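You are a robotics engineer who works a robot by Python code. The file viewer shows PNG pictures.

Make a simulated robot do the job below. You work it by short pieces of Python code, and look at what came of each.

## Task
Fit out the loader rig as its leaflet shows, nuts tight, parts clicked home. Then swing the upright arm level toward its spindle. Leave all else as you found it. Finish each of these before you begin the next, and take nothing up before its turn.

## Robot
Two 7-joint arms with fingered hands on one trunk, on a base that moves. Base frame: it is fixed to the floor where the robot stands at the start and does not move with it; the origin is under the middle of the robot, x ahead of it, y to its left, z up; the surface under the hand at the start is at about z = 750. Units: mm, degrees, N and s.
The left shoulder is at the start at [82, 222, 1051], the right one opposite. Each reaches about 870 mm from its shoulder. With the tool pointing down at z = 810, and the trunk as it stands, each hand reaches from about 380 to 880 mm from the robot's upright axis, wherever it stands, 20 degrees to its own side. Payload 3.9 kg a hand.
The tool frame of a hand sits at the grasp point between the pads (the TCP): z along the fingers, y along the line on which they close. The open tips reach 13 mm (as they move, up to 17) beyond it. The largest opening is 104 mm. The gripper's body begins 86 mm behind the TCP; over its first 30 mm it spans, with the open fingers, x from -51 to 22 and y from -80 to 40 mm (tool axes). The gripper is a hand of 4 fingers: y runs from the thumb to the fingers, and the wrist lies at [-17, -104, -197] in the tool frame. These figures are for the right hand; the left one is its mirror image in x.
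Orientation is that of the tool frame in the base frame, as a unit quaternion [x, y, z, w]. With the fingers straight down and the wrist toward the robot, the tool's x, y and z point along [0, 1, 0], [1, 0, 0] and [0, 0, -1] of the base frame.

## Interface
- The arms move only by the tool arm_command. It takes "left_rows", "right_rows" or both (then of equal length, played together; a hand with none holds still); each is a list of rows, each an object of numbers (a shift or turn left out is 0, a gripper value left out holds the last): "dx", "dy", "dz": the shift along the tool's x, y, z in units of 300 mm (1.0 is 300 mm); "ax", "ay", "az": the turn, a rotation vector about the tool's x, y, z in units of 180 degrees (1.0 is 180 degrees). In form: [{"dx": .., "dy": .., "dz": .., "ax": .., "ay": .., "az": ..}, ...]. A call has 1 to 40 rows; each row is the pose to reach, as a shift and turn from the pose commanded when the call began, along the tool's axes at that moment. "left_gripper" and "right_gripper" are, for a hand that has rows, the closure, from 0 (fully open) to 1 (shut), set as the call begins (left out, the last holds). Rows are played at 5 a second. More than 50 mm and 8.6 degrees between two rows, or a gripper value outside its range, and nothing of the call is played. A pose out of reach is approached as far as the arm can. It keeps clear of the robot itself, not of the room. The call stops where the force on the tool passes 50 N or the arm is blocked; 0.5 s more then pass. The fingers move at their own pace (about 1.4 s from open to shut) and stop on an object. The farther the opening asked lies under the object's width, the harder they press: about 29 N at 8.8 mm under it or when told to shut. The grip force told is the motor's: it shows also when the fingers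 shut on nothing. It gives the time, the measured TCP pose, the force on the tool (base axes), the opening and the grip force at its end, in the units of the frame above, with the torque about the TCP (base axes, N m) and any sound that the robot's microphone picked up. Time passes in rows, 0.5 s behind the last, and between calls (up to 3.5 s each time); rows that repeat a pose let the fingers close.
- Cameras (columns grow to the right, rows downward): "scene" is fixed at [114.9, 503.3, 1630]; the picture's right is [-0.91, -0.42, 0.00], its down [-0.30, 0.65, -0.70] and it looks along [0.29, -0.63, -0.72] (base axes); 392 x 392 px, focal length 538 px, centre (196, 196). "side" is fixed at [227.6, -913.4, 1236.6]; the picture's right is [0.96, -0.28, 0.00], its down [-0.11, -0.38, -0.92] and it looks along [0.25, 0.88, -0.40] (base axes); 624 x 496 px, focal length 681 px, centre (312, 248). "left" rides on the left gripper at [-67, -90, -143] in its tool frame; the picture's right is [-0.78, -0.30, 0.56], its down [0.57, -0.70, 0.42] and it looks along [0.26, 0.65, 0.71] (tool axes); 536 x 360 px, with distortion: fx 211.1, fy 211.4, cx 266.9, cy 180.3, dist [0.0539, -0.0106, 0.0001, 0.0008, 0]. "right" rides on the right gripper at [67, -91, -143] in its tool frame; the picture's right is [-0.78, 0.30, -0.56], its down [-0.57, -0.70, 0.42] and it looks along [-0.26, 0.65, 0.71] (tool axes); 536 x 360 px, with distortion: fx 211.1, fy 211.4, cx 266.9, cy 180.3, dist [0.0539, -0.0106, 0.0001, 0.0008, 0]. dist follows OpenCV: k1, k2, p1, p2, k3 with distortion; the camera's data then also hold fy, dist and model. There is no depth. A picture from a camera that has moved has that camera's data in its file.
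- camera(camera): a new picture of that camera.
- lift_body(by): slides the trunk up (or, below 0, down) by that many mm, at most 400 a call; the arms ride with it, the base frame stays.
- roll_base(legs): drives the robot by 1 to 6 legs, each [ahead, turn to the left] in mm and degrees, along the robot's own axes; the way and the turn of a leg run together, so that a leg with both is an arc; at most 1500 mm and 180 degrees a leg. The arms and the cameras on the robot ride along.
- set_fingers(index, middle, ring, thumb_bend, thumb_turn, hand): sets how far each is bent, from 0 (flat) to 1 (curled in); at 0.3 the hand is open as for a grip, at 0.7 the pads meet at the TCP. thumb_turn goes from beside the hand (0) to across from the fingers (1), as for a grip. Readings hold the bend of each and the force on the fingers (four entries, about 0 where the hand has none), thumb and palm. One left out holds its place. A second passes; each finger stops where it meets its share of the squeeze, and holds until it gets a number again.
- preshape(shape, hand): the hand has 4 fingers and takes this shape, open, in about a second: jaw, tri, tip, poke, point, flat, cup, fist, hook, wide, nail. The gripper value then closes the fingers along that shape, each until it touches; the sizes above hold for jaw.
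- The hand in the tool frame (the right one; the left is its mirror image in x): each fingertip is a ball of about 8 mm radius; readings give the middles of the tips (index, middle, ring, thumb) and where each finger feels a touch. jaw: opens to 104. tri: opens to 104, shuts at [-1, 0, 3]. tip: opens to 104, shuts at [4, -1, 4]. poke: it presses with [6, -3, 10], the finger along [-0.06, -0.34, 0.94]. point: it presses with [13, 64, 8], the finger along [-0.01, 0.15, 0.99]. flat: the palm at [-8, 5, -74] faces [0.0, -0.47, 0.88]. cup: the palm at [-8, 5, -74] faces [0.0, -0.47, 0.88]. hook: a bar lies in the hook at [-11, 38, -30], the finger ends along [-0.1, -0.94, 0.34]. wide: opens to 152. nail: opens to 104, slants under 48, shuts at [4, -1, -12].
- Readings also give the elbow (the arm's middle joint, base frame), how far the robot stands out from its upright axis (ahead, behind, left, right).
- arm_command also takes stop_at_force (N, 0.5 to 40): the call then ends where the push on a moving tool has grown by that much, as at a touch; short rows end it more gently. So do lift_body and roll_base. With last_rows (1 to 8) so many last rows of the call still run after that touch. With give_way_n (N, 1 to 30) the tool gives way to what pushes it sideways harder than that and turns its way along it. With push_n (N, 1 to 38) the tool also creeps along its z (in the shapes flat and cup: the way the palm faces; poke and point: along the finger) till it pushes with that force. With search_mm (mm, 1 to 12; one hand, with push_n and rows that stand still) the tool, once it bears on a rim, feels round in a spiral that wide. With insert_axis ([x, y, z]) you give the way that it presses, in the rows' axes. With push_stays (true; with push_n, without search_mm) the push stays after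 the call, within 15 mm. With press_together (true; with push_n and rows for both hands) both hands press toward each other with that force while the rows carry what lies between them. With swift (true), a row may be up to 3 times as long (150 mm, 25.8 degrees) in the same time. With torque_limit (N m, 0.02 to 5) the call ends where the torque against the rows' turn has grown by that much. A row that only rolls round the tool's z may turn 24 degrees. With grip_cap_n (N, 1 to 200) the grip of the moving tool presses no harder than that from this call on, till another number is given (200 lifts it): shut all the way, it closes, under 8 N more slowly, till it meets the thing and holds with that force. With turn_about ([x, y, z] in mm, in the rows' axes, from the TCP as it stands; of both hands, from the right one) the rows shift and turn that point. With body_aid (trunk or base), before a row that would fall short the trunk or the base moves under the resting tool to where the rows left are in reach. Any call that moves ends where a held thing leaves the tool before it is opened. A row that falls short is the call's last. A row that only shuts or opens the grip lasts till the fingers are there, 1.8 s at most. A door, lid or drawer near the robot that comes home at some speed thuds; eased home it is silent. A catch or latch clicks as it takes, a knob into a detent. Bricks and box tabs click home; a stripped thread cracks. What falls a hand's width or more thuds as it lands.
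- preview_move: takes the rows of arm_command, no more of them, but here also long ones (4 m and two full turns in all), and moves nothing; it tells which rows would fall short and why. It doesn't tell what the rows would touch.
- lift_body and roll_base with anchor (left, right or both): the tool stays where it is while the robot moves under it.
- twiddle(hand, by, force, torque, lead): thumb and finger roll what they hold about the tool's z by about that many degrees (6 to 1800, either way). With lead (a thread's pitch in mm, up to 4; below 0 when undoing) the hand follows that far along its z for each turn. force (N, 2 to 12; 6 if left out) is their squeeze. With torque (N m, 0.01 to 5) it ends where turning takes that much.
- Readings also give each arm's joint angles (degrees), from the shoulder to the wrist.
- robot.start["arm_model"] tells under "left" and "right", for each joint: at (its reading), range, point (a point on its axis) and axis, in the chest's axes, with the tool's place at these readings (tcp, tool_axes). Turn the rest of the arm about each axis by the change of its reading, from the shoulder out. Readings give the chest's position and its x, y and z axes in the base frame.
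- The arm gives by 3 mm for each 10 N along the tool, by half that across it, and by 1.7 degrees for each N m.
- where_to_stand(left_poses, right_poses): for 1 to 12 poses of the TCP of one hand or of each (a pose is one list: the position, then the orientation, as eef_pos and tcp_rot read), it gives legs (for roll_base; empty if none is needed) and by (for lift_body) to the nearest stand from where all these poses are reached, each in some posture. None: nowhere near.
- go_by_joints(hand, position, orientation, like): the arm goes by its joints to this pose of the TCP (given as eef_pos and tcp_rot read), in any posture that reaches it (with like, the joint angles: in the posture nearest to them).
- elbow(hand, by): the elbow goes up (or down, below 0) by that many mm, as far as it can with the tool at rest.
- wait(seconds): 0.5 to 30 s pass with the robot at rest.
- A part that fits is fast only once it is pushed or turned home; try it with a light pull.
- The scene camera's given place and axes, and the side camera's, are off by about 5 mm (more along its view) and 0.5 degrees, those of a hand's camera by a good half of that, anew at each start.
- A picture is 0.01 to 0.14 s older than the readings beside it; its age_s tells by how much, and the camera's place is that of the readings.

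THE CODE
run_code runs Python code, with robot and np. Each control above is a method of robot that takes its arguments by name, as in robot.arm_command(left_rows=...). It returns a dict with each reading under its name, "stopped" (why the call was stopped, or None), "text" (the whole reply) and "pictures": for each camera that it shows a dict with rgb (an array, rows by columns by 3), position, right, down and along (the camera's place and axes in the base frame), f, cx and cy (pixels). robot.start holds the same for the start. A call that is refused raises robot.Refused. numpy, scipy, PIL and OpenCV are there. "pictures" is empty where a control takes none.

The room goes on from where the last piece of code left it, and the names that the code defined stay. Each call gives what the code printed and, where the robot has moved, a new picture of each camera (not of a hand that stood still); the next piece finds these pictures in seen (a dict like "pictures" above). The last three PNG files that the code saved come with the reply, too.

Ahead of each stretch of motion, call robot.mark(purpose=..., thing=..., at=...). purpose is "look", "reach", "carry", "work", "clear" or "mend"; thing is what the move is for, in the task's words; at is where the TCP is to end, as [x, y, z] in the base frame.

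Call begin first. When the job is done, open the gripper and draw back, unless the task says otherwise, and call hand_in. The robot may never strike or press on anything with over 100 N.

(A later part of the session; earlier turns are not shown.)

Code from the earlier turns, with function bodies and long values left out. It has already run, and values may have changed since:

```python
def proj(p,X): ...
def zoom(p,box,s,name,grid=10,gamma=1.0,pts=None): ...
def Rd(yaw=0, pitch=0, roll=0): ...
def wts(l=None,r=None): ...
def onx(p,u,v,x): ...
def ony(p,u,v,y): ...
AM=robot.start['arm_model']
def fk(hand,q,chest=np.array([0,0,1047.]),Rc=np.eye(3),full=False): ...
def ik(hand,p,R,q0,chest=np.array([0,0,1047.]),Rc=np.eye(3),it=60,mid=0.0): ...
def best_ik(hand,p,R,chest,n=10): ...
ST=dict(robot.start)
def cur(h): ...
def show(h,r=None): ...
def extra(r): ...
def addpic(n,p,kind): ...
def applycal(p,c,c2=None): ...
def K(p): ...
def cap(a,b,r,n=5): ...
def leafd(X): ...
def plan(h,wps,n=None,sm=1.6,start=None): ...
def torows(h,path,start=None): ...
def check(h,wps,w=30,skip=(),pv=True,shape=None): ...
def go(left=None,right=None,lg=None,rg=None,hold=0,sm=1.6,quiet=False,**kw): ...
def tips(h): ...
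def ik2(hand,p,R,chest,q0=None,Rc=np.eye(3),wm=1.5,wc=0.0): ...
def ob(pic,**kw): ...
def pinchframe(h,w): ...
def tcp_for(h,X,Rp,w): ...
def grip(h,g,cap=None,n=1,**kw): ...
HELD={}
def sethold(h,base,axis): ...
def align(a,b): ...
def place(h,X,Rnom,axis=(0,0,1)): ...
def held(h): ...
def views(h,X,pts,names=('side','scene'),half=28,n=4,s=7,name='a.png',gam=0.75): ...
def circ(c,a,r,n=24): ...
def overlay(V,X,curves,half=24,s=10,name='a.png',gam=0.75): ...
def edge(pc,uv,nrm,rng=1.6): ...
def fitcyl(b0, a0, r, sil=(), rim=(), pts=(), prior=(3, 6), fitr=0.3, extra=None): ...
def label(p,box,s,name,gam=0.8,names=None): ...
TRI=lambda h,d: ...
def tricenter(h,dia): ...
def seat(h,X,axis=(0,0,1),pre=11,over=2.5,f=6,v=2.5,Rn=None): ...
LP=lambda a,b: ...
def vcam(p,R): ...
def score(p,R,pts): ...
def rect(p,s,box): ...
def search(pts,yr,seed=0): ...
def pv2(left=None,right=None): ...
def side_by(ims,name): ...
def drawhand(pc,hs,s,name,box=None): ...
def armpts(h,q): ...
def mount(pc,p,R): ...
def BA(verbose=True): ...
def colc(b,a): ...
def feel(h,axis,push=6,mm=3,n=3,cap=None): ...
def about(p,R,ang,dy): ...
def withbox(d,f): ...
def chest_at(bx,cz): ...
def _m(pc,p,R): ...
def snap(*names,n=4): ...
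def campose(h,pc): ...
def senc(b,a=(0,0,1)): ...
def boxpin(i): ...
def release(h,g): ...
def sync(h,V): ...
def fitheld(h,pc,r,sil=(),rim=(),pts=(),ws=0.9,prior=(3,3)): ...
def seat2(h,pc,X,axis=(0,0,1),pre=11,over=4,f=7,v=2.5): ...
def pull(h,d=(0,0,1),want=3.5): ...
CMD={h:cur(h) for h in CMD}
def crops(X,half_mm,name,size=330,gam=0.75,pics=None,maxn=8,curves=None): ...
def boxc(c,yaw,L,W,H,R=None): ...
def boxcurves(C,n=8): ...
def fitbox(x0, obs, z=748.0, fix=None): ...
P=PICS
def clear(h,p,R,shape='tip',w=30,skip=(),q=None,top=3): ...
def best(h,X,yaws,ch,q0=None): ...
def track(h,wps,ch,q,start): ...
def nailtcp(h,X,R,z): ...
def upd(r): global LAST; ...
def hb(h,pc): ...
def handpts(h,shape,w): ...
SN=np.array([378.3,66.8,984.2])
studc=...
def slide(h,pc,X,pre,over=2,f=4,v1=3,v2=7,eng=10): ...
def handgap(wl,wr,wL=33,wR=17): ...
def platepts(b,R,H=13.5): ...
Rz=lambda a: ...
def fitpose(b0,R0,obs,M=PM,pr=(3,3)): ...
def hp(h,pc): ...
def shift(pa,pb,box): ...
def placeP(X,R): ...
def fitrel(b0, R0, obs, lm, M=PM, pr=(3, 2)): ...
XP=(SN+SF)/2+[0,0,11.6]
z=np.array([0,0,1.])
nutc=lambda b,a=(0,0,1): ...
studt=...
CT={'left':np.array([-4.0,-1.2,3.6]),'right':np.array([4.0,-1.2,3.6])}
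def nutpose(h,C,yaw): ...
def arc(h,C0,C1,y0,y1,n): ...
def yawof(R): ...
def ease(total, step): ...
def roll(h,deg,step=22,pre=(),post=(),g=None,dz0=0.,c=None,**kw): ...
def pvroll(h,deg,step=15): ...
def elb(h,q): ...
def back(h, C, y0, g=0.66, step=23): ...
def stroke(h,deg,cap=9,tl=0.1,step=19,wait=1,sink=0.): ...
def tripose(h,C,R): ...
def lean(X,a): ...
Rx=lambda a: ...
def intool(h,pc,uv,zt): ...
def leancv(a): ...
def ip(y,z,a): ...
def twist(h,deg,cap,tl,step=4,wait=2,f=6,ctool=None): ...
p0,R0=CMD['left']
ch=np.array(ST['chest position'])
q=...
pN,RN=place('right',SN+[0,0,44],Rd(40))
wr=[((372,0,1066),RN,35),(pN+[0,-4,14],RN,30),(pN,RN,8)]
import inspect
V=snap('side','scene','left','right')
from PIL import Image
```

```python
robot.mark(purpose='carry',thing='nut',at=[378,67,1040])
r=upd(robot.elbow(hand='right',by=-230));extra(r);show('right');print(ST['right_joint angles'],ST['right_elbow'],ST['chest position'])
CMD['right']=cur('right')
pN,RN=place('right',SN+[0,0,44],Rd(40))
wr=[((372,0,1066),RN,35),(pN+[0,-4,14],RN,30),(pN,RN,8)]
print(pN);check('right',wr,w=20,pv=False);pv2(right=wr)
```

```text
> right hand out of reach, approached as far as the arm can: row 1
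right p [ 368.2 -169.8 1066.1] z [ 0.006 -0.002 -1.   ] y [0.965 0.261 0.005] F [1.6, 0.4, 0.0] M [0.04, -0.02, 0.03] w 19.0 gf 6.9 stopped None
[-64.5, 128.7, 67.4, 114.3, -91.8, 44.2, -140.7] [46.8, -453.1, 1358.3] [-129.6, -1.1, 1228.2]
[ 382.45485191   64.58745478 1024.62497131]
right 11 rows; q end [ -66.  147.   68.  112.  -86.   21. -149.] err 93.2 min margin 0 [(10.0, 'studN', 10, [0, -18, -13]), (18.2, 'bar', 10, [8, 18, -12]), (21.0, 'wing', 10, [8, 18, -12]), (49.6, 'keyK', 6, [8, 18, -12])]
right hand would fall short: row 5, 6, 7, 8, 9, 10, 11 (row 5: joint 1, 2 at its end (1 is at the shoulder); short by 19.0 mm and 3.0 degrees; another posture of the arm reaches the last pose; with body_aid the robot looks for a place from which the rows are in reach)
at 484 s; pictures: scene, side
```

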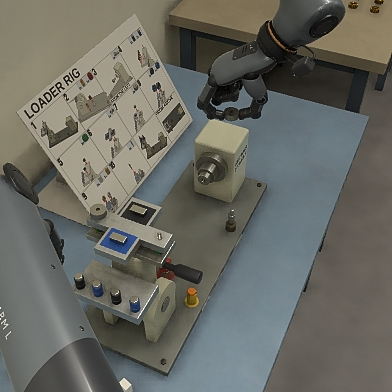

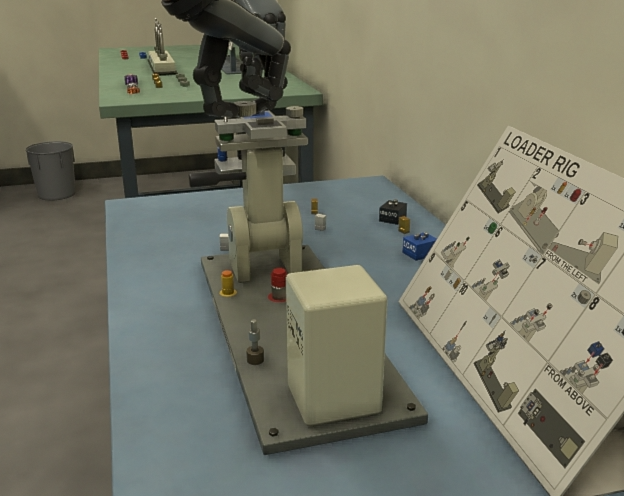

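```python
ch=np.array(ST['chest position']);Rc=np.array(ST['chest axes']).T
q0=np.array(ST['right_joint angles'])
print(AM['right']['range'])
for tgt,yw in [((370,-120,1085),25),((372,-40,1085),35),((368,-170,1080),15)]:
    q1,e,m=ik2('right',tgt,Rd(yw),ch,[45,55,-35,115,-120,78,-144],Rc=Rc);print(tgt,q1.round(),e,m)
    for t in np.linspace(0,1,9):
        p,Rm=fk('right',q0+(q1-q0)*t,ch,Rc);print('  ',p.round(),Rm[:,2].round(2),Rm[:,1].round(2),elb('right',q0+(q1-q0)*t).round())
# elbow-up direction: self-motion
```

```text
[[-66.0, 170.0], [-23.0, 147.0], [-147.0, 147.0], [2.0, 144.0], [-164.0, 164.0], [-115.0, 115.0], [-172.0, 172.0]]
(370, -120, 1085) [  48.   70.  -30.  118. -109.   75. -151.] 0.012239796650253838 20.78273126265438
   [ 367. -170. 1067.] [ 0. -0. -1.] [0.97 0.26 0.  ] [[ -59. -154. 1228.]
 [ -78. -221. 1239.]
 [ -49. -294. 1276.]
 [  47. -454. 1360.]
 [ 146. -402. 1344.]
 [ 270. -213. 1263.]
 [ 302. -205. 1219.]]
   [ 378. -240. 1091.] [ 0.06 -0.08 -1.  ] [0.99 0.14 0.04] [[ -59. -154. 1228.]
 [ -75. -222. 1235.]
 [ -58. -298. 1273.]
 [   9. -470. 1361.]
 [ 115. -430. 1354.]
 [ 266. -257. 1284.]
 [ 301. -256. 1242.]]
   [ 379. -293. 1108.] [ 0.08 -0.1  -0.99] [1.   0.05 0.08] [[ -59. -154. 1228.]
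 [ -71. -223. 1232.]
 [ -65. -303. 1265.]
 [ -21. -486. 1346.]
 [  88. -455. 1347.]
 [ 259. -295. 1296.]
 [ 296. -297. 1255.]]
   [ 376. -321. 1111.] [ 0.09 -0.08 -0.99] [ 1.   -0.02  0.09] [[ -59. -154. 1228.]
 [ -67. -224. 1230.]
 [ -67. -307. 1255.]
 [ -38. -499. 1317.]
 [  72. -475. 1326.]
 [ 254. -321. 1298.]
 [ 291. -325. 1258.]]
   [ 375. -323. 1105.] [ 0.08 -0.03 -1.  ] [ 1.   -0.04  0.08] [[ -59. -154. 1228.]
 [ -62. -224. 1228.]
 [ -64. -310. 1243.]
 [ -38. -509. 1281.]
 [  72. -486. 1297.]
 [ 254. -331. 1292.]
 [ 291. -333. 1251.]]
   [ 378. -298. 1094.] [ 0.06  0.03 -1.  ] [1.   0.   0.06] [[ -59. -154. 1228.]
 [ -57. -224. 1228.]
 [ -55. -311. 1231.]
 [ -20. -512. 1245.]
 [  88. -485. 1266.]
 [ 262. -321. 1283.]
 [ 298. -320. 1242.]]
   [ 382. -250. 1086.] [ 0.03  0.07 -1.  ] [0.99 0.1  0.04] [[ -59. -154. 1228.]
 [ -52. -224. 1229.]
 [ -41. -309. 1223.]
 [  15. -506. 1215.]
 [ 119. -470. 1241.]
 [ 274. -291. 1277.]
 [ 308. -285. 1234.]]
   [ 381. -187. 1083.] [ 0.01  0.06 -1.  ] [0.97 0.25 0.02] [[ -59. -154. 1228.]
 [ -48. -223. 1231.]
 [ -24. -305. 1219.]
 [  61. -491. 1198.]
 [ 158. -441. 1228.]
 [ 283. -242. 1276.]
 [ 315. -231. 1233.]]
   [ 370. -120. 1085.] [ 0. -0. -1.] [ 0.91  0.42 -0.  ] [[ -59. -154. 1228.]
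 [ -44. -222. 1235.]
 [  -5. -298. 1221.]
 [ 112. -464. 1197.]
 [ 197. -397. 1230.]
 [ 282. -179. 1282.]
 [ 312. -165. 1238.]]
(372, -40, 1085) [  57.   57.  -39.  113. -111.   76. -154.] 0.012590882963774796 17.982990921572565
   [ 367. -170. 1067.] [ 0. -0. -1.] [0.97 0.26 0.  ] [[ -59. -154. 1228.]
 [ -78. -221. 1239.]
 [ -49. -294. 1276.]
 [  47. -454. 1360.]
 [ 146. -402. 1344.]
 [ 270. -213. 1263.]
 [ 302. -205. 1219.]]
   [ 383. -254. 1097.] [ 0.07 -0.07 -0.99] [0.99 0.12 0.06] [[ -59. -154. 1228.]
 [ -75. -222. 1235.]
 [ -60. -299. 1272.]
 [   3. -474. 1358.]
 [ 110. -436. 1353.]
 [ 268. -268. 1288.]
 [ 304. -268. 1246.]]
   [ 385. -313. 1114.] [ 0.1  -0.08 -0.99] [ 0.99 -0.    0.1 ] [[ -59. -154. 1228.]
 [ -71. -223. 1232.]
 [ -67. -304. 1262.]
 [ -30. -492. 1334.]
 [  80. -467. 1340.]
 [ 261. -314. 1300.]
 [ 298. -318. 1259.]]
   [ 384. -340. 1113.] [ 0.11 -0.03 -0.99] [ 0.99 -0.07  0.11] [[ -59. -154. 1228.]
 [ -66. -224. 1229.]
 [ -68. -308. 1248.]
 [ -44. -506. 1295.]
 [  67. -489. 1309.]
 [ 257. -344. 1297.]
 [ 295. -347. 1257.]]
   [ 388. -331. 1100.] [ 0.1   0.05 -0.99] [ 0.99 -0.07  0.09] [[ -59. -154. 1228.]
 [ -60. -224. 1228.]
 [ -62. -311. 1233.]
 [ -35. -513. 1249.]
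 [  75. -496. 1269.]
 [ 264. -349. 1285.]
 [ 301. -350. 1244.]]
   [ 397. -285. 1086.] [ 0.06  0.12 -0.99] [1.   0.01 0.07] [[ -59. -154. 1228.]
 [ -55. -224. 1229.]
 [ -48. -310. 1220.]
 [  -2. -509. 1207.]
 [ 105. -486. 1232.]
 [ 280. -327. 1271.]
 [ 316. -321. 1230.]]
   [ 403. -212. 1079.] [ 0.02  0.15 -0.99] [0.99 0.16 0.05] [[ -59. -154. 1228.]
 [ -50. -223. 1230.]
 [ -29. -306. 1213.]
 [  48. -492. 1179.]
 [ 151. -455. 1208.]
 [ 299. -275. 1266.]
 [ 333. -263. 1224.]]
   [ 396. -124. 1081.] [-0.01  0.12 -0.99] [0.93 0.36 0.03] [[ -59. -154. 1228.]
 [ -45. -222. 1233.]
 [  -7. -297. 1212.]
 [ 109. -461. 1171.]
 [ 201. -405. 1204.]
 [ 308. -201. 1271.]
 [ 338. -184. 1228.]]
   [ 372.  -40. 1085.] [ 0.  0. -1.] [0.82 0.57 0.  ] [[ -59. -154. 1228.]
 [ -42. -221. 1237.]
 [  14. -285. 1219.]
 [ 167. -417. 1186.]
 [ 242. -339. 1220.]
 [ 296. -114. 1282.]
 [ 323.  -95. 1238.]]
(368, -170, 1080) [  41.   78.  -25.  121. -109.   74. -145.] 0.015010284511639263 22.954264607245833
   [ 367. -170. 1067.] [ 0. -0. -1.] [0.97 0.26 0.  ] [[ -59. -154. 1228.]
 [ -78. -221. 1239.]
 [ -49. -294. 1276.]
 [  47. -454. 1360.]
 [ 146. -402. 1344.]
 [ 270. -213. 1263.]
 [ 302. -205. 1219.]]
   [ 376. -233. 1087.] [ 0.05 -0.07 -1.  ] [0.99 0.15 0.04] [[ -59. -154. 1228.]
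 [ -75. -222. 1236.]
 [ -57. -298. 1274.]
 [  14. -468. 1363.]
 [ 118. -425. 1354.]
 [ 265. -251. 1281.]
 [ 300. -249. 1238.]]
   [ 376. -281. 1102.] [ 0.07 -0.1  -0.99] [1.   0.06 0.06] [[ -59. -154. 1228.]
 [ -72. -223. 1232.]
 [ -63. -302. 1268.]
 [ -14. -481. 1352.]
 [  94. -447. 1350.]
 [ 259. -283. 1292.]
 [ 295. -286. 1251.]]
   [ 372. -311. 1107.] [ 0.08 -0.1  -0.99] [ 1.   -0.01  0.08] [[ -59. -154. 1228.]
 [ -68. -223. 1230.]
 [ -66. -305. 1259.]
 [ -32. -494. 1330.]
 [  77. -466. 1335.]
 [ 252. -307. 1296.]
 [ 289. -312. 1255.]]
   [ 370. -319. 1104.] [ 0.07 -0.06 -1.  ] [ 1.   -0.05  0.08] [[ -59. -154. 1228.]
 [ -63. -224. 1229.]
 [ -64. -308. 1249.]
 [ -37. -504. 1300.]
 [  72. -478. 1312.]
 [ 250. -319. 1292.]
 [ 287. -323. 1251.]]
   [ 370. -306. 1095.] [ 0.06 -0.02 -1.  ] [ 1.   -0.03  0.06] [[ -59. -154. 1228.]
 [ -59. -224. 1228.]
 [ -58. -310. 1239.]
 [ -27. -510. 1269.]
 [  80. -481. 1286.]
 [ 254. -315. 1285.]
 [ 289. -317. 1244.]]
   [ 372. -273. 1087.] [ 0.04  0.02 -1.  ] [1.   0.02 0.04] [[ -59. -154. 1228.]
 [ -54. -224. 1229.]
 [ -48. -310. 1231.]
 [  -4. -510. 1241.]
 [ 101. -474. 1262.]
 [ 261. -296. 1279.]
 [ 296. -294. 1236.]]
   [ 373. -225. 1081.] [ 0.01  0.03 -1.  ] [0.99 0.13 0.02] [[ -59. -154. 1228.]
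 [ -50. -223. 1230.]
 [ -34. -308. 1225.]
 [  32. -502. 1220.]
 [ 132. -455. 1246.]
 [ 269. -261. 1275.]
 [ 302. -255. 1232.]]
   [ 368. -170. 1080.] [-0. -0. -1.] [ 0.97  0.26 -0.  ] [[ -59. -154. 1228.]
 [ -46. -223. 1233.]
 [ -18. -304. 1225.]
 [  75. -486. 1212.]
 [ 166. -425. 1240.]
 [ 271. -213. 1277.]
 [ 303. -205. 1233.]]
at 484 s; pictures: none, as the robot has not moved
```

```python
robot.mark(purpose='carry',thing='nut',at=[371,-70,1080])
q1,e,m=ik2('right',(371,-70,1080),Rd(30),ch,[45,55,-35,115,-120,78,-144],Rc=Rc);print(q1.round())
r=upd(robot.go_by_joints(hand='right',position=[371,-70,1080],orientation=[float(x) for x in Rd(30).as_quat()],like=[float(x) for x in q1]));extra(r);show('right');print(ST['right_joint angles'],ST['right_elbow'],ST['chest position'],ST['right_touch'])
CMD['right']=cur('right')
pN,RN=place('right',SN+[0,0,44],Rd(40))
wr=[((376,20,1058),RN,35),(pN+[0,-3,12],RN,25),(pN,RN,8)]
print(pN);check('right',wr,w=20,pv=False);pv2(right=wr)
```

```text
[  54.   62.  -36.  116. -112.   76. -151.]
right p [ 371.3  -68.9 1079.2] z [ 0.003 -0.002 -1.   ] y [0.865 0.502 0.002] F [0.7, -0.4, -0.6] M [0.02, 0.0, 0.0] w 19.0 gf 6.8 stopped None
[53.6, 62.5, -36.9, 116.3, -111.7, 75.2, -151.0] [144.5, -437.3, 1189.8] [-129.3, -0.1, 1230.4] [[6.7, 10.2, -12.0], None, None, [2.5, -12.6, -12.4]]
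[ 382.45485191   64.58745478 1024.62497131]
right 8 rows; q end [  84.   49.  -76.  101. -108.   55. -143.] err 0.0 min margin 22 [(10.0, 'studN', 7, [0, -18, -13]), (18.2, 'bar', 7, [8, 18, -12]), (21.0, 'wing', 7, [8, 18, -12]), (49.2, 'keyK', 3, [8, 18, -12])]
every row is in reach
at 488 s; pictures: scene, right, side
```

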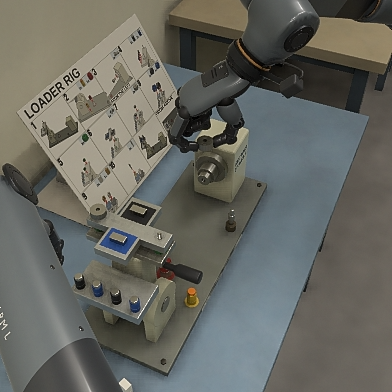

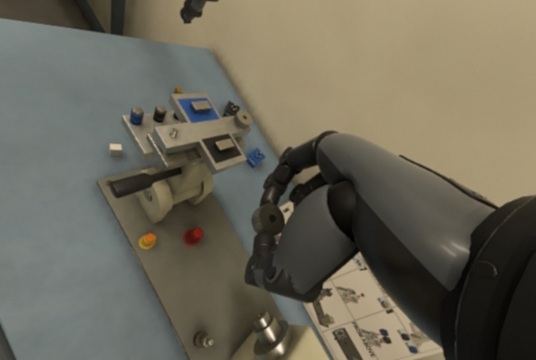

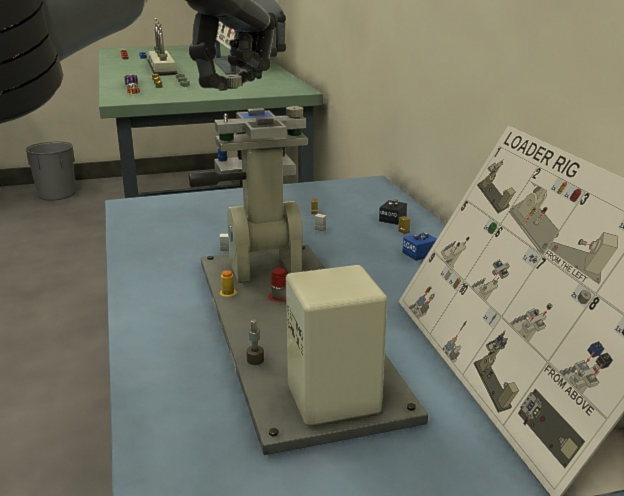

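```python
print(handgap([CMD['left']],wr,36,19))
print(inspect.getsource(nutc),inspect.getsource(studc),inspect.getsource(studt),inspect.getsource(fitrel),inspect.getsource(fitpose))
g=handgap([CMD['left']],wr,36,19).min()
assert g>25
robot.mark(purpose='carry',thing='nut',at=[float(x) for x in pN])
r=go(right=wr,stop_at_force=None) if False else go(right=wr)
V=snap('side','left','right')
b,a=held('right');print(b.round(1),a.round(3))
overlay(V,SN+[0,0,42],list(nutc(b,a))+list(studc(SN)) if isinstance(nutc(b,a),list) else [nutc(b,a),studc(SN)],half=20,s=12)
```

```text
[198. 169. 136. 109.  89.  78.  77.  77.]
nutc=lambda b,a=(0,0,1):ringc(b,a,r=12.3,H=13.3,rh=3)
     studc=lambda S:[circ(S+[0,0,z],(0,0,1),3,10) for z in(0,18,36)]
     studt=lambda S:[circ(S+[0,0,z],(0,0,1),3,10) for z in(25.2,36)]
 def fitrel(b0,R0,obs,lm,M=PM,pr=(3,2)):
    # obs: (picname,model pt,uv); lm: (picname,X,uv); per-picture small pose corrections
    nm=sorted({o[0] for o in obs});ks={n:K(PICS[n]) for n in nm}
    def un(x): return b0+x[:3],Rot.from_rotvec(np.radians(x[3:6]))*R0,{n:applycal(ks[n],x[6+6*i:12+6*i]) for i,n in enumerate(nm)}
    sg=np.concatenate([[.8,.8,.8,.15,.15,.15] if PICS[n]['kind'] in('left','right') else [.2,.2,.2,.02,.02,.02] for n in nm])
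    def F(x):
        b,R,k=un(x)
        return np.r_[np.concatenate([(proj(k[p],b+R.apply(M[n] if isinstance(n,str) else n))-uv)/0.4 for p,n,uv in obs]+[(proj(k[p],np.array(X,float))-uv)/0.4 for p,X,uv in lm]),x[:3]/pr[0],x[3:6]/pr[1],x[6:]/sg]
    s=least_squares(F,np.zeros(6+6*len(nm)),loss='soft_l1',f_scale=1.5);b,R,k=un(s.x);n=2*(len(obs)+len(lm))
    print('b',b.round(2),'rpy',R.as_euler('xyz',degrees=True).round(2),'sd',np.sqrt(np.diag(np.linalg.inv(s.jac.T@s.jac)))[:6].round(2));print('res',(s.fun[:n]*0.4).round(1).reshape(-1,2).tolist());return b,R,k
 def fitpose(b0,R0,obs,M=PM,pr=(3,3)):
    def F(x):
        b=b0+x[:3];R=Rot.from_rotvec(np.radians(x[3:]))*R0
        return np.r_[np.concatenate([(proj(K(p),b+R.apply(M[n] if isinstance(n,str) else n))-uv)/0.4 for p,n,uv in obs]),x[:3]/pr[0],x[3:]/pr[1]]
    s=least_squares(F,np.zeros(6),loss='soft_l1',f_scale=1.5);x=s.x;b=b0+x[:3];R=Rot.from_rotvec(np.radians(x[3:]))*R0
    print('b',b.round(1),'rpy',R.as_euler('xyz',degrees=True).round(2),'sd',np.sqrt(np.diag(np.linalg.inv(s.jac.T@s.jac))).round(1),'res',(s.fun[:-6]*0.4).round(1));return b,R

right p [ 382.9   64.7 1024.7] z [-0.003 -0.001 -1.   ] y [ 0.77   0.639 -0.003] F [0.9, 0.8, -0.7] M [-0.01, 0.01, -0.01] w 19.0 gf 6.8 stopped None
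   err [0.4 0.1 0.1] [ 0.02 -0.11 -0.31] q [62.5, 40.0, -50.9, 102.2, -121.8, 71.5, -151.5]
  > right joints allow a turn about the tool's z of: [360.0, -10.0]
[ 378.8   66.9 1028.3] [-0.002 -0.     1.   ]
at 490 s; pictures: scene, right, side, a.png
```

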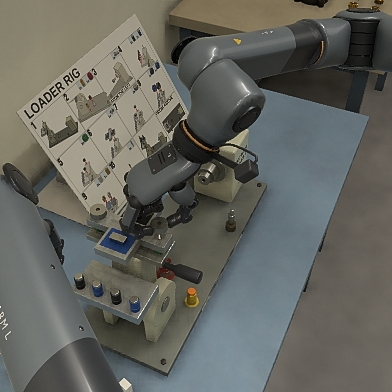

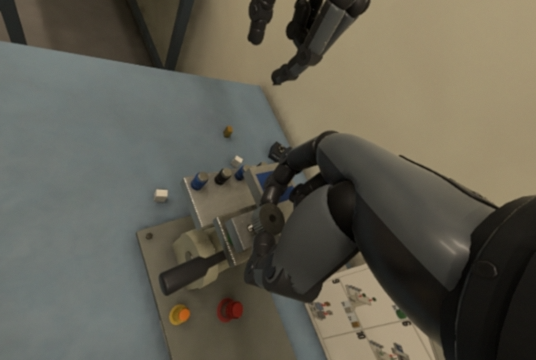

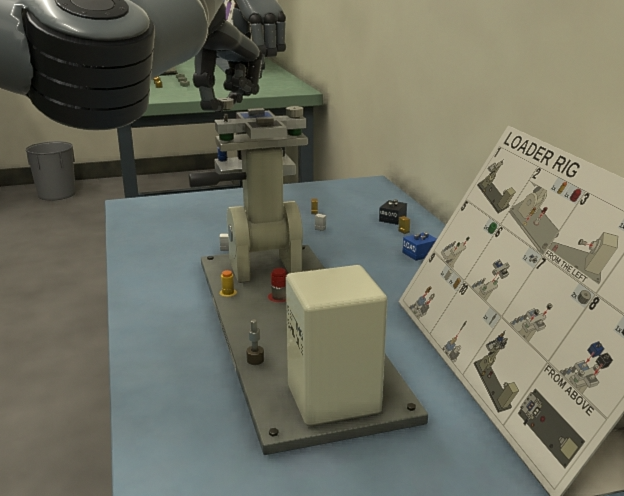

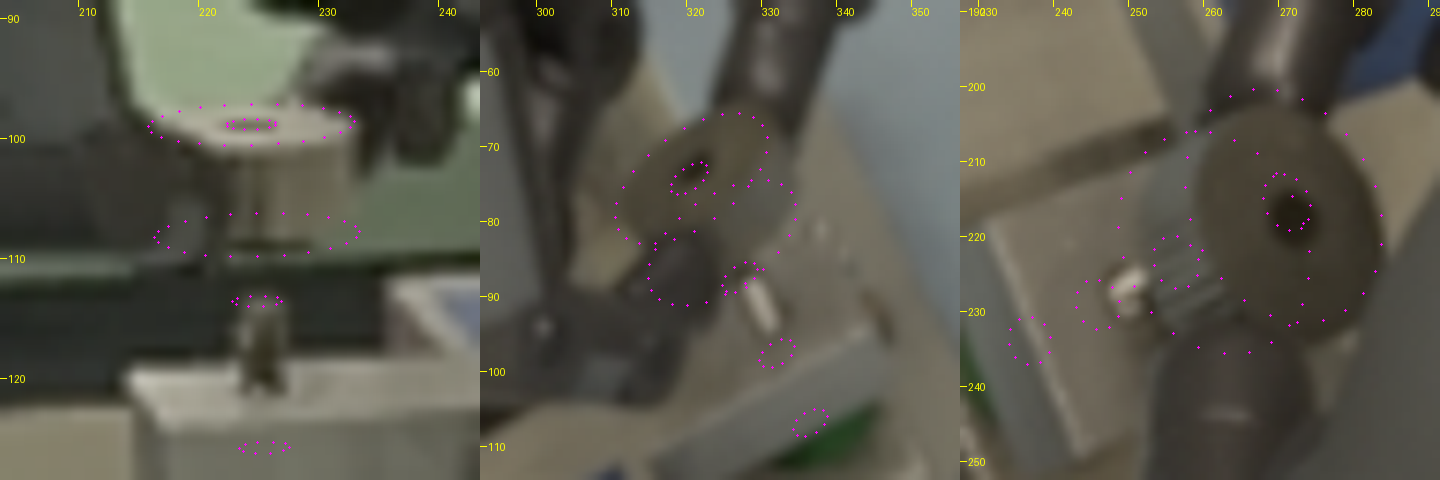

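```python
V=snap('side','left','right',n=8)
addpic if 0 else None
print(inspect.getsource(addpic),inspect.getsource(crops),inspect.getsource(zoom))
ims=[zoom(V['side'],(212,92,238,124),15,None,5,0.7),zoom(V['left'],(306,60,342,100),12,None,5,0.6),zoom(V['right'],(242,196,290,240),11,None,5,0.6)]
W=sum(i.width for i in ims);im=Image.new('RGB',(W,max(i.height for i in ims)));x=0
for i in ims:im.paste(i,(x,0));x+=i.width
im.save('a.png')
for nm in V:
    b,a=hb('right',V['right'])
    print(nm,proj(K(V[nm]),b+a*13.3).round(1),proj(K(V[nm]),SN+[0,0,36]).round(1),proj(K(V[nm]),SN+[0,0,25.2]).round(1))
print(b)
```

```text
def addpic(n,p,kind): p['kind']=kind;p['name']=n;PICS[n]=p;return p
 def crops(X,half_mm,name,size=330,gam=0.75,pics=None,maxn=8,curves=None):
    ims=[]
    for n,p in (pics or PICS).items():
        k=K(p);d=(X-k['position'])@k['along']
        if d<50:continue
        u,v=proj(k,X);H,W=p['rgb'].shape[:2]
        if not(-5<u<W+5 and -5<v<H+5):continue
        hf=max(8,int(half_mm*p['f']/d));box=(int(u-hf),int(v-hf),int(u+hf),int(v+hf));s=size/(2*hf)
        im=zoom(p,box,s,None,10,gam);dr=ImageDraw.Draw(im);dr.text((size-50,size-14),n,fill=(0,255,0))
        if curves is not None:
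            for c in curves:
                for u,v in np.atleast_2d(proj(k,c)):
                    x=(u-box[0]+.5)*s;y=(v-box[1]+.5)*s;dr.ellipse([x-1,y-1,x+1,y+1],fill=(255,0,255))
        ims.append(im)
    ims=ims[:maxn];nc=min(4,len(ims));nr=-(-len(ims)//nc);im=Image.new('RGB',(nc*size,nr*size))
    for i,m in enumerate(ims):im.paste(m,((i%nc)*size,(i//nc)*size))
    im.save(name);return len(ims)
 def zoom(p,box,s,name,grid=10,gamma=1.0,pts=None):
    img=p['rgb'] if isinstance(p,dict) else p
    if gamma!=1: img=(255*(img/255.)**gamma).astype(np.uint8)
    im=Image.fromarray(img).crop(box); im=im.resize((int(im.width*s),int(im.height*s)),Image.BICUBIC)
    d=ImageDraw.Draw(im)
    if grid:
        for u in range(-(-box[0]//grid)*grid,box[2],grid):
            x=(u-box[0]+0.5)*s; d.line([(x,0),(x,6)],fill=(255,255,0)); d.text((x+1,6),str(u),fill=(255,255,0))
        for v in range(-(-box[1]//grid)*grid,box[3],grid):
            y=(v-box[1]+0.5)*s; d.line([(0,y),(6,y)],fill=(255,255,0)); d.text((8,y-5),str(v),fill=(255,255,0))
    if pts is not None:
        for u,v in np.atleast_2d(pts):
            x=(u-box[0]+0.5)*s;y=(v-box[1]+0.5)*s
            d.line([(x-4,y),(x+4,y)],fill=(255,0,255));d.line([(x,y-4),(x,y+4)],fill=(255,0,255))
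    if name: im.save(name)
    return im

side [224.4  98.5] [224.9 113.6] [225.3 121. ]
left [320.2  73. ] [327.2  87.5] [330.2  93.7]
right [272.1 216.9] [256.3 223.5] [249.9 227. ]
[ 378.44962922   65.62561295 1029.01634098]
at 490 s; pictures: a.png
```

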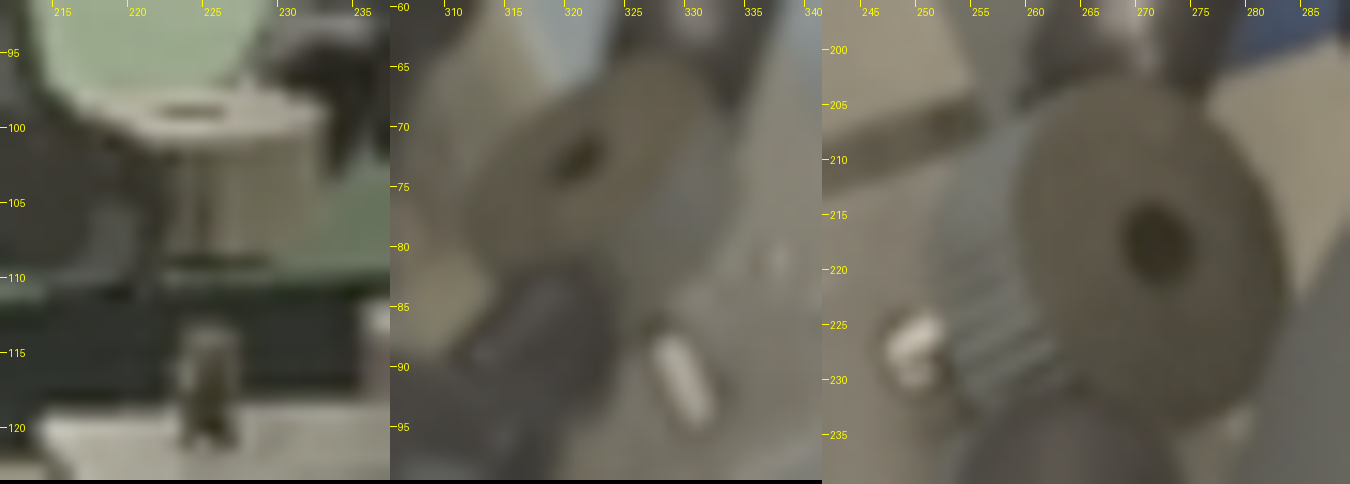

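```python
robot.mark(purpose='carry',thing='nut',at=[383,65.5,1010])
p,R=CMD['right'];d=np.array([0.3,0.9,0])
r=go(right=[(p+d-z*4,R,3),(p+d-z*17.5,R,2.5)],stop_at_force=3,sm=1.0)
b,a=held('right');print((b-SN).round(1),a.round(3),ST['right_touch'],ST['right_fingertips'])
V=snap('side','left','right')
overlay(V,SN+[0,0,36],list(nutc(SN+[0,0,29.3])),half=20,s=12)
```

```text
right p [ 382.3   63.8 1011. ] z [-0.005  0.003 -1.   ] y [ 0.768  0.641 -0.003] F [-0.7, -1.0, 1.8] M [-0.02, -0.06, -0.01] w 19.5 gf 6.9 stopped stopped in row 8 (right hand): the force on the tool changed by as much as was asked; the commanded pose now lies on the row's line, as far along as the tool got
   err [-0.6 -1.7  3.8] [ 0.21  0.1  -0.03] q [61.4, 39.7, -52.1, 101.8, -122.9, 69.9, -151.5]
  > right joints allow a turn about the tool's z of: [340.0, -10.0]
  > stopped in row 8 (right hand): the force on the tool changed by as much as was asked; the commanded pose now lies on the row's line, as far along as the tool got
[-0.1 -0.8 30.4] [ 0.001 -0.004  1.   ] [[6.9, 10.3, -12.2], None, None, [2.6, -12.4, -12.8]] [[9.4, 15.3, -11.8], [-10.9, -2.3, -56.8], [-30.5, -4.0, -64.2], [1.4, -20.6, -13.3]]
at 493 s; pictures: scene, right, side, a.png
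```

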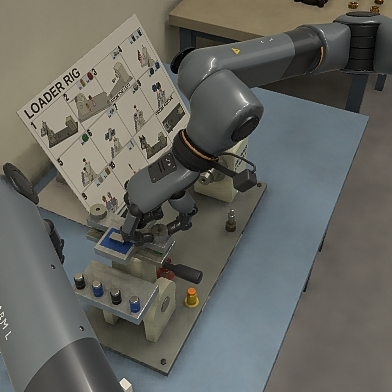

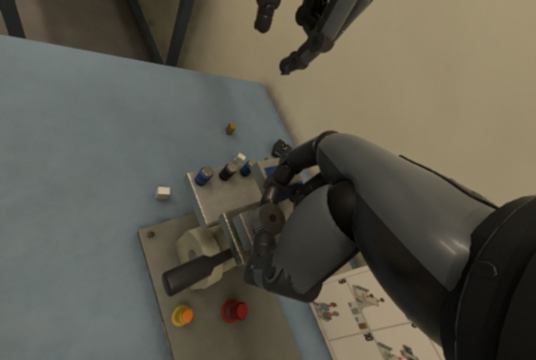

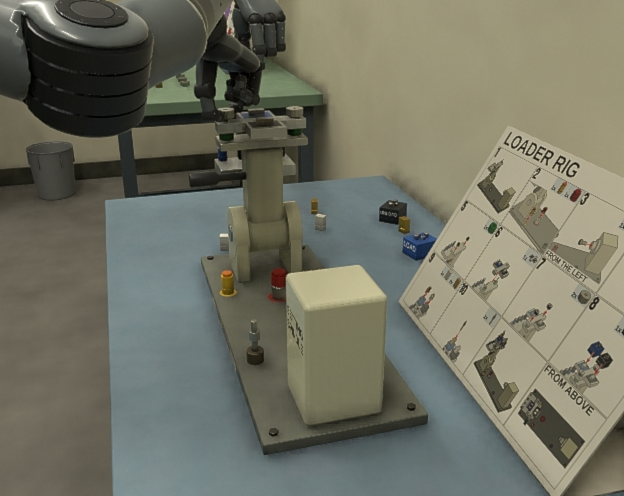

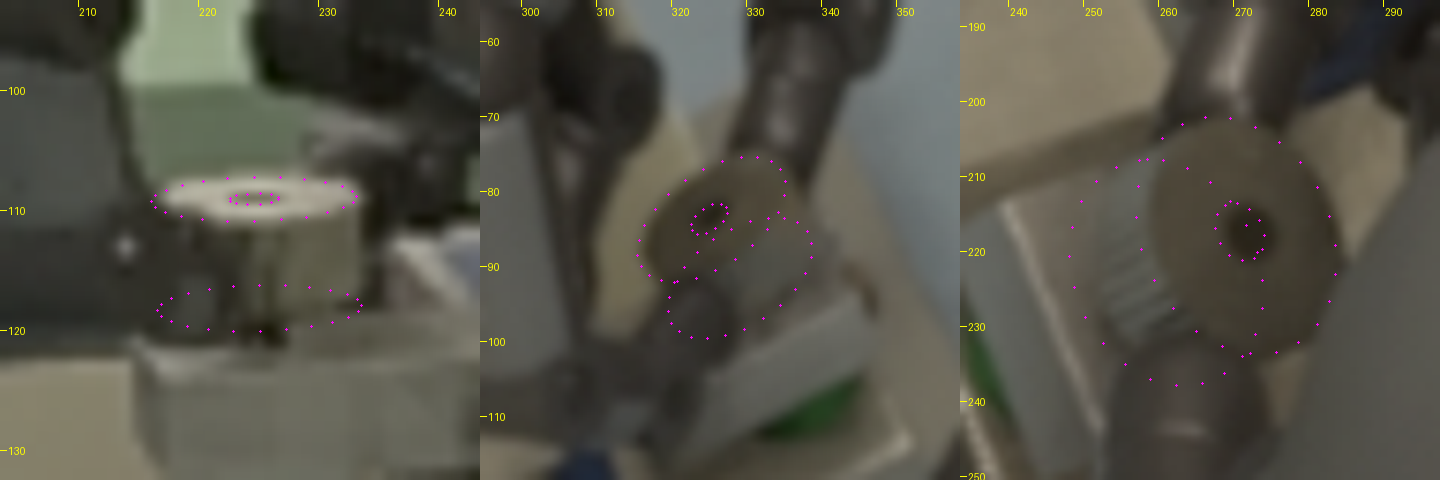

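```python
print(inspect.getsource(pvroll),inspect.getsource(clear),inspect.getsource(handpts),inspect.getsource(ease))
p0,R0=CMD['right'];cN=np.array([4.6,-1.4,-12.4]);C0=p0+R0.apply(cN);print(C0)
for yw in range(40,-131,-20):
    R=Rd(yw);p=C0-R.apply(cN)
    A,ra=handpts('left','tip',36);B,rb=handpts('right','nail',20);pl,Rl=cur('left')
    g=(np.linalg.norm((Rl.apply(A)+pl)[:,None]-(R.apply(B)+p)[None],axis=2)-ra[:,None]-rb[None]).min()
    print(yw,round(g),sorted([(d,n) for d,n,_ in clear('right',p,R,'nail',20,('studN',))])[:3])
for deg in(130,150,170):
    rows=[dict(az=float(a/180)) for a in ease(deg,19)]
    print(deg,robot.preview_move(right_rows=rows)['text'][:300])
```

```text
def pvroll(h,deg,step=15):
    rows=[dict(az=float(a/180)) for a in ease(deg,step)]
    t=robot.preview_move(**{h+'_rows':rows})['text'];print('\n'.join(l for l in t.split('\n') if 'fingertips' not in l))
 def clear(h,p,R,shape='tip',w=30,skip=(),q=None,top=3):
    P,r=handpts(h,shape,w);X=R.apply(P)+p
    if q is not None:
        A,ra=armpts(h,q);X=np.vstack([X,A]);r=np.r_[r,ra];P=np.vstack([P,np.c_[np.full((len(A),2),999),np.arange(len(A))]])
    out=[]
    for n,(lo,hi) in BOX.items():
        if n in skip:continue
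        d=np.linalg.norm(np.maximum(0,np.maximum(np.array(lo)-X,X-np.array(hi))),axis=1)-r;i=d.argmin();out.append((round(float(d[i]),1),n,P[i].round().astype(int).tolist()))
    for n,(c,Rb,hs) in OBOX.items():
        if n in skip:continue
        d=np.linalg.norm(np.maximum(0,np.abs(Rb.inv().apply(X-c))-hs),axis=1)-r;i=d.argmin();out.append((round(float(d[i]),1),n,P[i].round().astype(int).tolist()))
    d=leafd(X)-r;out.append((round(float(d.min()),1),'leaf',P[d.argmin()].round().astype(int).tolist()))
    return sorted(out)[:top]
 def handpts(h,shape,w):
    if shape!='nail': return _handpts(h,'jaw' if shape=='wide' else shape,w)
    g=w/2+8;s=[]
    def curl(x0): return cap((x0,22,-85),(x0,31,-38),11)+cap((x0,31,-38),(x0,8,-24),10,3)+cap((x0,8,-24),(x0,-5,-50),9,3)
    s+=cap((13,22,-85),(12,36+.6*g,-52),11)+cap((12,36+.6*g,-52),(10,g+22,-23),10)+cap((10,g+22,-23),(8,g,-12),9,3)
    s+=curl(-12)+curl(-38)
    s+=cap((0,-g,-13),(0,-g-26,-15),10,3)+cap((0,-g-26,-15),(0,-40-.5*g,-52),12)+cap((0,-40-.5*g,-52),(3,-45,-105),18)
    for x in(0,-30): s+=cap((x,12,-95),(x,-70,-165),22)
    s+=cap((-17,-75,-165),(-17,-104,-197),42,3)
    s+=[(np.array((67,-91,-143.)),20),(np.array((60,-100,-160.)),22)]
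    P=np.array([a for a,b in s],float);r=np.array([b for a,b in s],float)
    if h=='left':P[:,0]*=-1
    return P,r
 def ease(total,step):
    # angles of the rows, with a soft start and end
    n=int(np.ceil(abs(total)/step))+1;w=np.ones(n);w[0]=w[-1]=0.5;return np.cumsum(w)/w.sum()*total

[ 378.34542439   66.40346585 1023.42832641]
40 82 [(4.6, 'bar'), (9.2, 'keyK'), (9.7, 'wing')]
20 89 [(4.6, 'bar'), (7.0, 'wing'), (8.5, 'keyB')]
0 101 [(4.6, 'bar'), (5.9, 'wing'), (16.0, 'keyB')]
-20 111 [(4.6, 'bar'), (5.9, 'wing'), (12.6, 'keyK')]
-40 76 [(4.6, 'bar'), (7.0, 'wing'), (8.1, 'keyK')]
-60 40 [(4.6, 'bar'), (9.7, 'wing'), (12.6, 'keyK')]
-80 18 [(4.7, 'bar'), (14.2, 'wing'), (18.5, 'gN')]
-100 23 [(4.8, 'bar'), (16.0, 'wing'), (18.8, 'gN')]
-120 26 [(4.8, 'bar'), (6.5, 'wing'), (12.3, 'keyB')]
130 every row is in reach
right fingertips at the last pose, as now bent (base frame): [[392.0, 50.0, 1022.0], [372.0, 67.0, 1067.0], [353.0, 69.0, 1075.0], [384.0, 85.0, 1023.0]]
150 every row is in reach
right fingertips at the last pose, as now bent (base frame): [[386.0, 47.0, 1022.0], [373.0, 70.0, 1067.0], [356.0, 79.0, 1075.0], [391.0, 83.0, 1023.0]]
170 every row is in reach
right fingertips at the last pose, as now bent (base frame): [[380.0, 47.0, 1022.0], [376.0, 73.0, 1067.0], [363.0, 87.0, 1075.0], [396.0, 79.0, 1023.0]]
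at 493 s; pictures: scene, side
```

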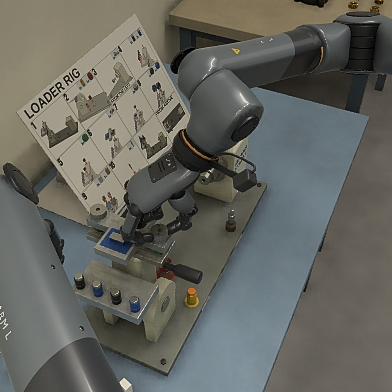

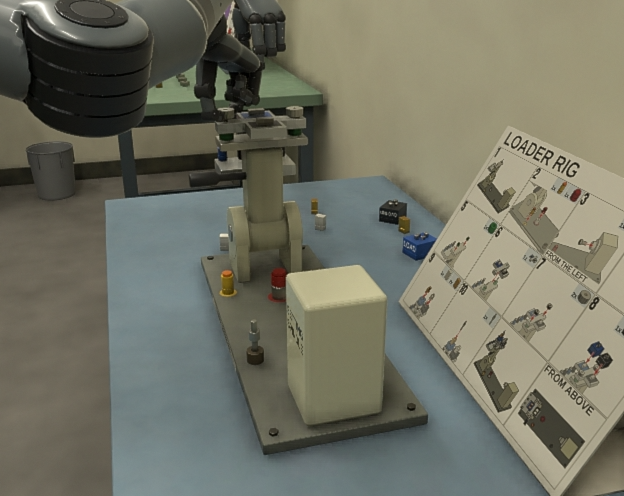

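```python
robot.mark(purpose='work',thing='nut',at=[378,67,1011])
r=roll('right',105,15,c=cN,push_n=3)
print(ST['right_joint angles'],ST['right_touch'],ST['right_fingertips'])
V=snap('side','left','right')
overlay(V,SN+[0,0,36],list(nutc(SN+[0,0,29.3])),half=20,s=12)
```

```text
right yaw -65 C [ 378.8   66.7 1022.8] z [-0.006  0.001] F [3.1, 0.3, 2.0] M [0.0, 0.02, 0.02] w 19.6 gf 6.8   t 494.7
[88.7, 15.9, -73.7, 73.1, -116.7, 116.3, -46.3] [[6.6, 11.2, -11.5], None, None, [2.2, -12.9, -13.1]] [[7.8, 15.5, -11.3], [-10.9, -2.3, -56.8], [-30.5, -4.0, -64.2], [0.2, -19.1, -12.9]]
at 495 s; pictures: scene, right, side, a.png
```

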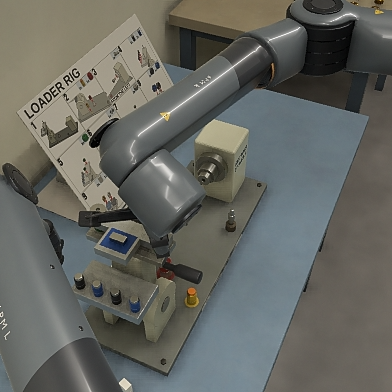

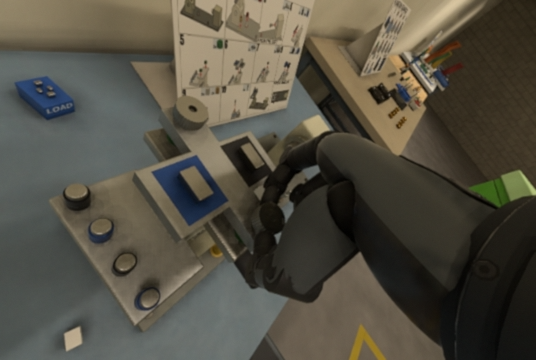

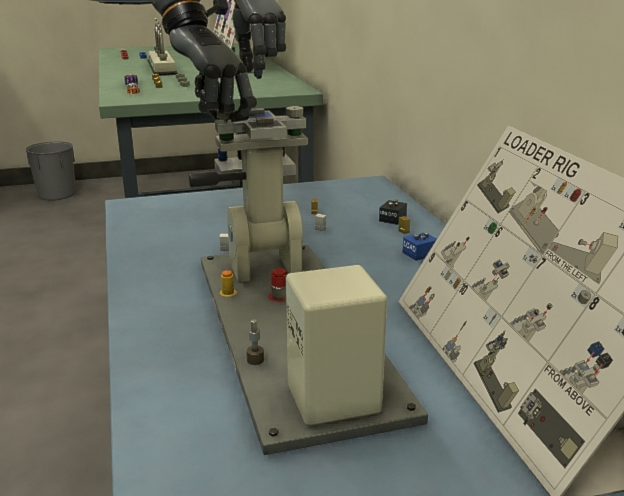

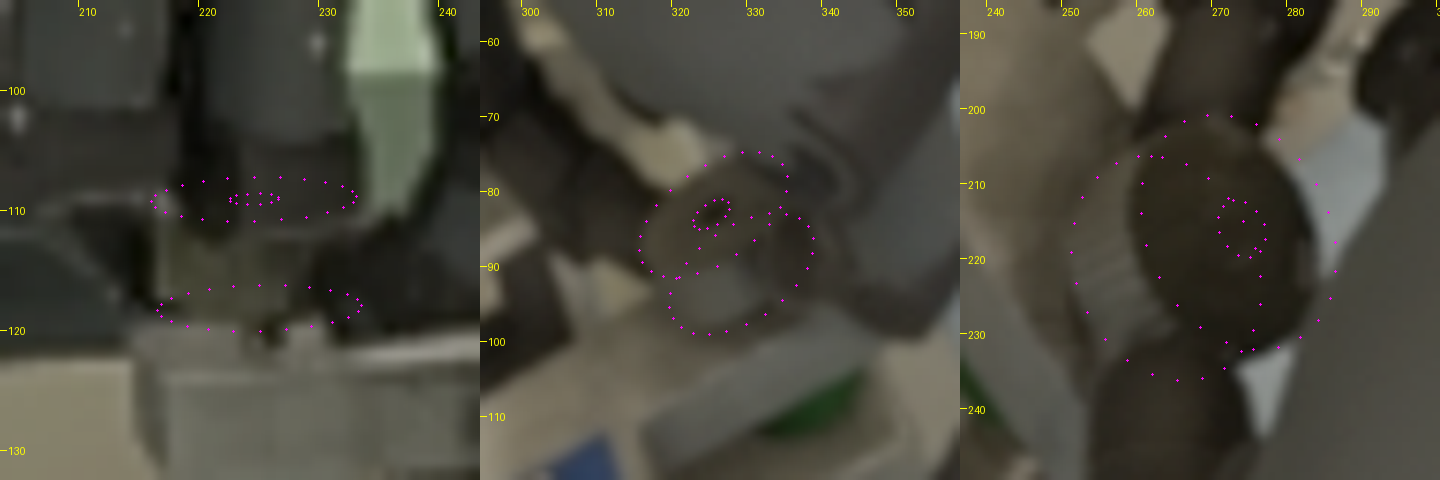

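```python
def armgap(wl,wr,wL=36,wR=34):
    N=max(len(plan('left',wl)),len(plan('right',wr)));o=[];ch=np.array(ST['chest position']);Rc=np.array(ST['chest axes']).T
    q={h:np.array(ST[h+'_joint angles']) for h in('left','right')}
    for a,b in zip(plan('left',wl,N),plan('right',wr,N)):
        X={}
        for h,(p,R),w in(('left',a,wL),('right',b,wR)):
            q[h],e,m=ik2(h,p,R,ch,q[h],Rc=Rc);A,ra=handpts(h,ST[h+'_shape'],w);B,rb=armpts(h,q[h]);X[h]=(np.vstack([R.apply(A)+p,B]),np.r_[ra,rb])
        o.append((np.linalg.norm(X['left'][0][:,None]-X['right'][0][None],axis=2)-X['left'][1][:,None]-X['right'][1][None]).min())
    return np.round(o)
ch=np.array(ST['chest position'])
p,R=CMD['right']
wr=[(p+z*28,R,14),((375,-20,1062),Rd(-35),30),((370,-170,1065),Rd(15),40),((370,-170,1065.5),Rd(15),0.1)]
Cn=np.array([SN[0]+0.6,SN[1]+0.2,1022.3]);pL,RL=nutpose('left',Cn+z*16,25)
pl,Rl=CMD['left']
wl=[(pl+[0,0,0.3],Rl,0.1),((420,170,1062),Rd(-30),30),(pL+[4,12,14],Rd(18),30),(pL,RL,10)]
print(len(plan('left',wl)),len(plan('right',wr)),armgap(wl,wr))
check('left',wl,w=36,pv=False);check('right',wr,w=34,pv=False);pv2(wl,wr)
```

```text
19 20 [ 32.  35.  45.  63.  80.  97. 106. 111. 116. 123. 130. 137. 147. 149. 133. 112.  92.  80.  74.  72.]
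left 19 rows; q end [ 81.  57. -80. 131.  54. -97. 116.] err 0.0 min margin 10 [(17.3, 'studN', 18, [0, -26, 2]), (19.3, 'bar', 18, [-7, 26, 4]), (19.3, 'wing', 18, [-7, 26, 4]), (21.1, 'keyB', 17, [-7, 26, 4])]
right 20 rows; q end [  90.   93.  -86.  122. -100.   51. -138.] err 0.0 min margin 6 [(8.9, 'bar', 0, [0, -25, -13]), (10.3, 'studN', 0, [0, -25, -13]), (11.2, 'wing', 0, [8, 25, -12]), (32.0, 'keyK', 2, [8, 25, -12])]
every row is in reach
at 495 s; pictures: scene, side
```

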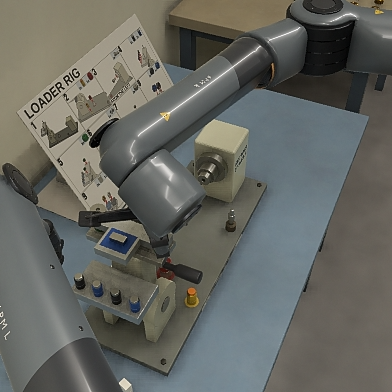

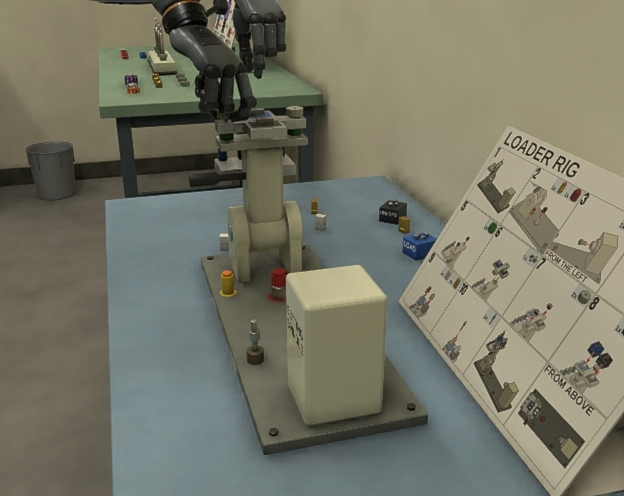

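```python
robot.mark(purpose='clear',thing='nut',at=[370,-170,1065])
release('right',0.71)
assert ST['right_gripper_width']>27
p,R=CMD['right'];wr[0]=(p+z*28,R,14)
robot.mark(purpose='reach',thing='nut',at=[float(x) for x in pL])
r=go(left=wl,right=wr)
V=snap('side','left','right')
overlay(V,SN+[0,0,36],list(nutc(SN+[0,0,29.1])),half=20,s=12)
print(ST['left_fingertips'],CT['left'],ST['left_gripper_width'])
p,R=campose('left',V['left']);print((p+R.apply(CT['left'])).round(1),proj(K(V['left']),SN+[0,0,42.5]))
```

```text
right p [ 374.6   63.5 1010. ] z [-0.008  0.    -1.   ] y [ 0.418 -0.908 -0.004] F [0.8, 0.1, -0.3] M [0.03, 0.03, 0.02] w 30.9 gf 0.0 stopped None
   tips [[8.9, 22.2, -11.9], [-10.8, -4.0, -48.8], [-30.3, -6.6, -57.1], [0.3, -24.0, -12.6]] ff [0.0, 0.0, 0.1, 0.0, 0.0, 0.0]
  > right joints allow a turn about the tool's z of: [230.0, -120.0]
left p [ 379.8   70.3 1043.1] z [ 0.002 -0.004 -1.   ] y [0.905 0.425 0.   ] F [-0.1, 0.3, 0.7] M [-0.01, -0.01, 0.01] w 36.5 gf 0.0 stopped None
   err [ 0.9 -0.   1.4] [-0.22 -0.13  0.16] q [67.2, 51.9, -67.9, 129.9, 46.0, -105.5, 109.8]
right p [ 370.8 -169.3 1064. ] z [ 0.001  0.002 -1.   ] y [0.966 0.259 0.002] F [-0.1, 0.3, -0.1] M [0.01, 0.0, -0.02] w 30.9 gf 0.1 stopped None
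   err [ 0.8  0.7 -1.5] [ 0.09 -0.07  0.02] q [89.5, 92.0, -85.5, 122.2, -100.7, 50.8, -137.5]
  > left joints allow a turn about the tool's z of: [270.0, -60.0]
  > right joints allow a turn about the tool's z of: [330.0, -10.0]
[[-9.3, 25.8, 5.0], [10.4, -3.7, -46.4], [30.0, -6.7, -54.4], [0.2, -27.4, 2.3]] [-3.  -1.4  3.4] 36.5
[ 378.8   67.5 1037.8] [280.91954073 223.32090465]
at 500 s; pictures: scene, right, left, side, a.png
```

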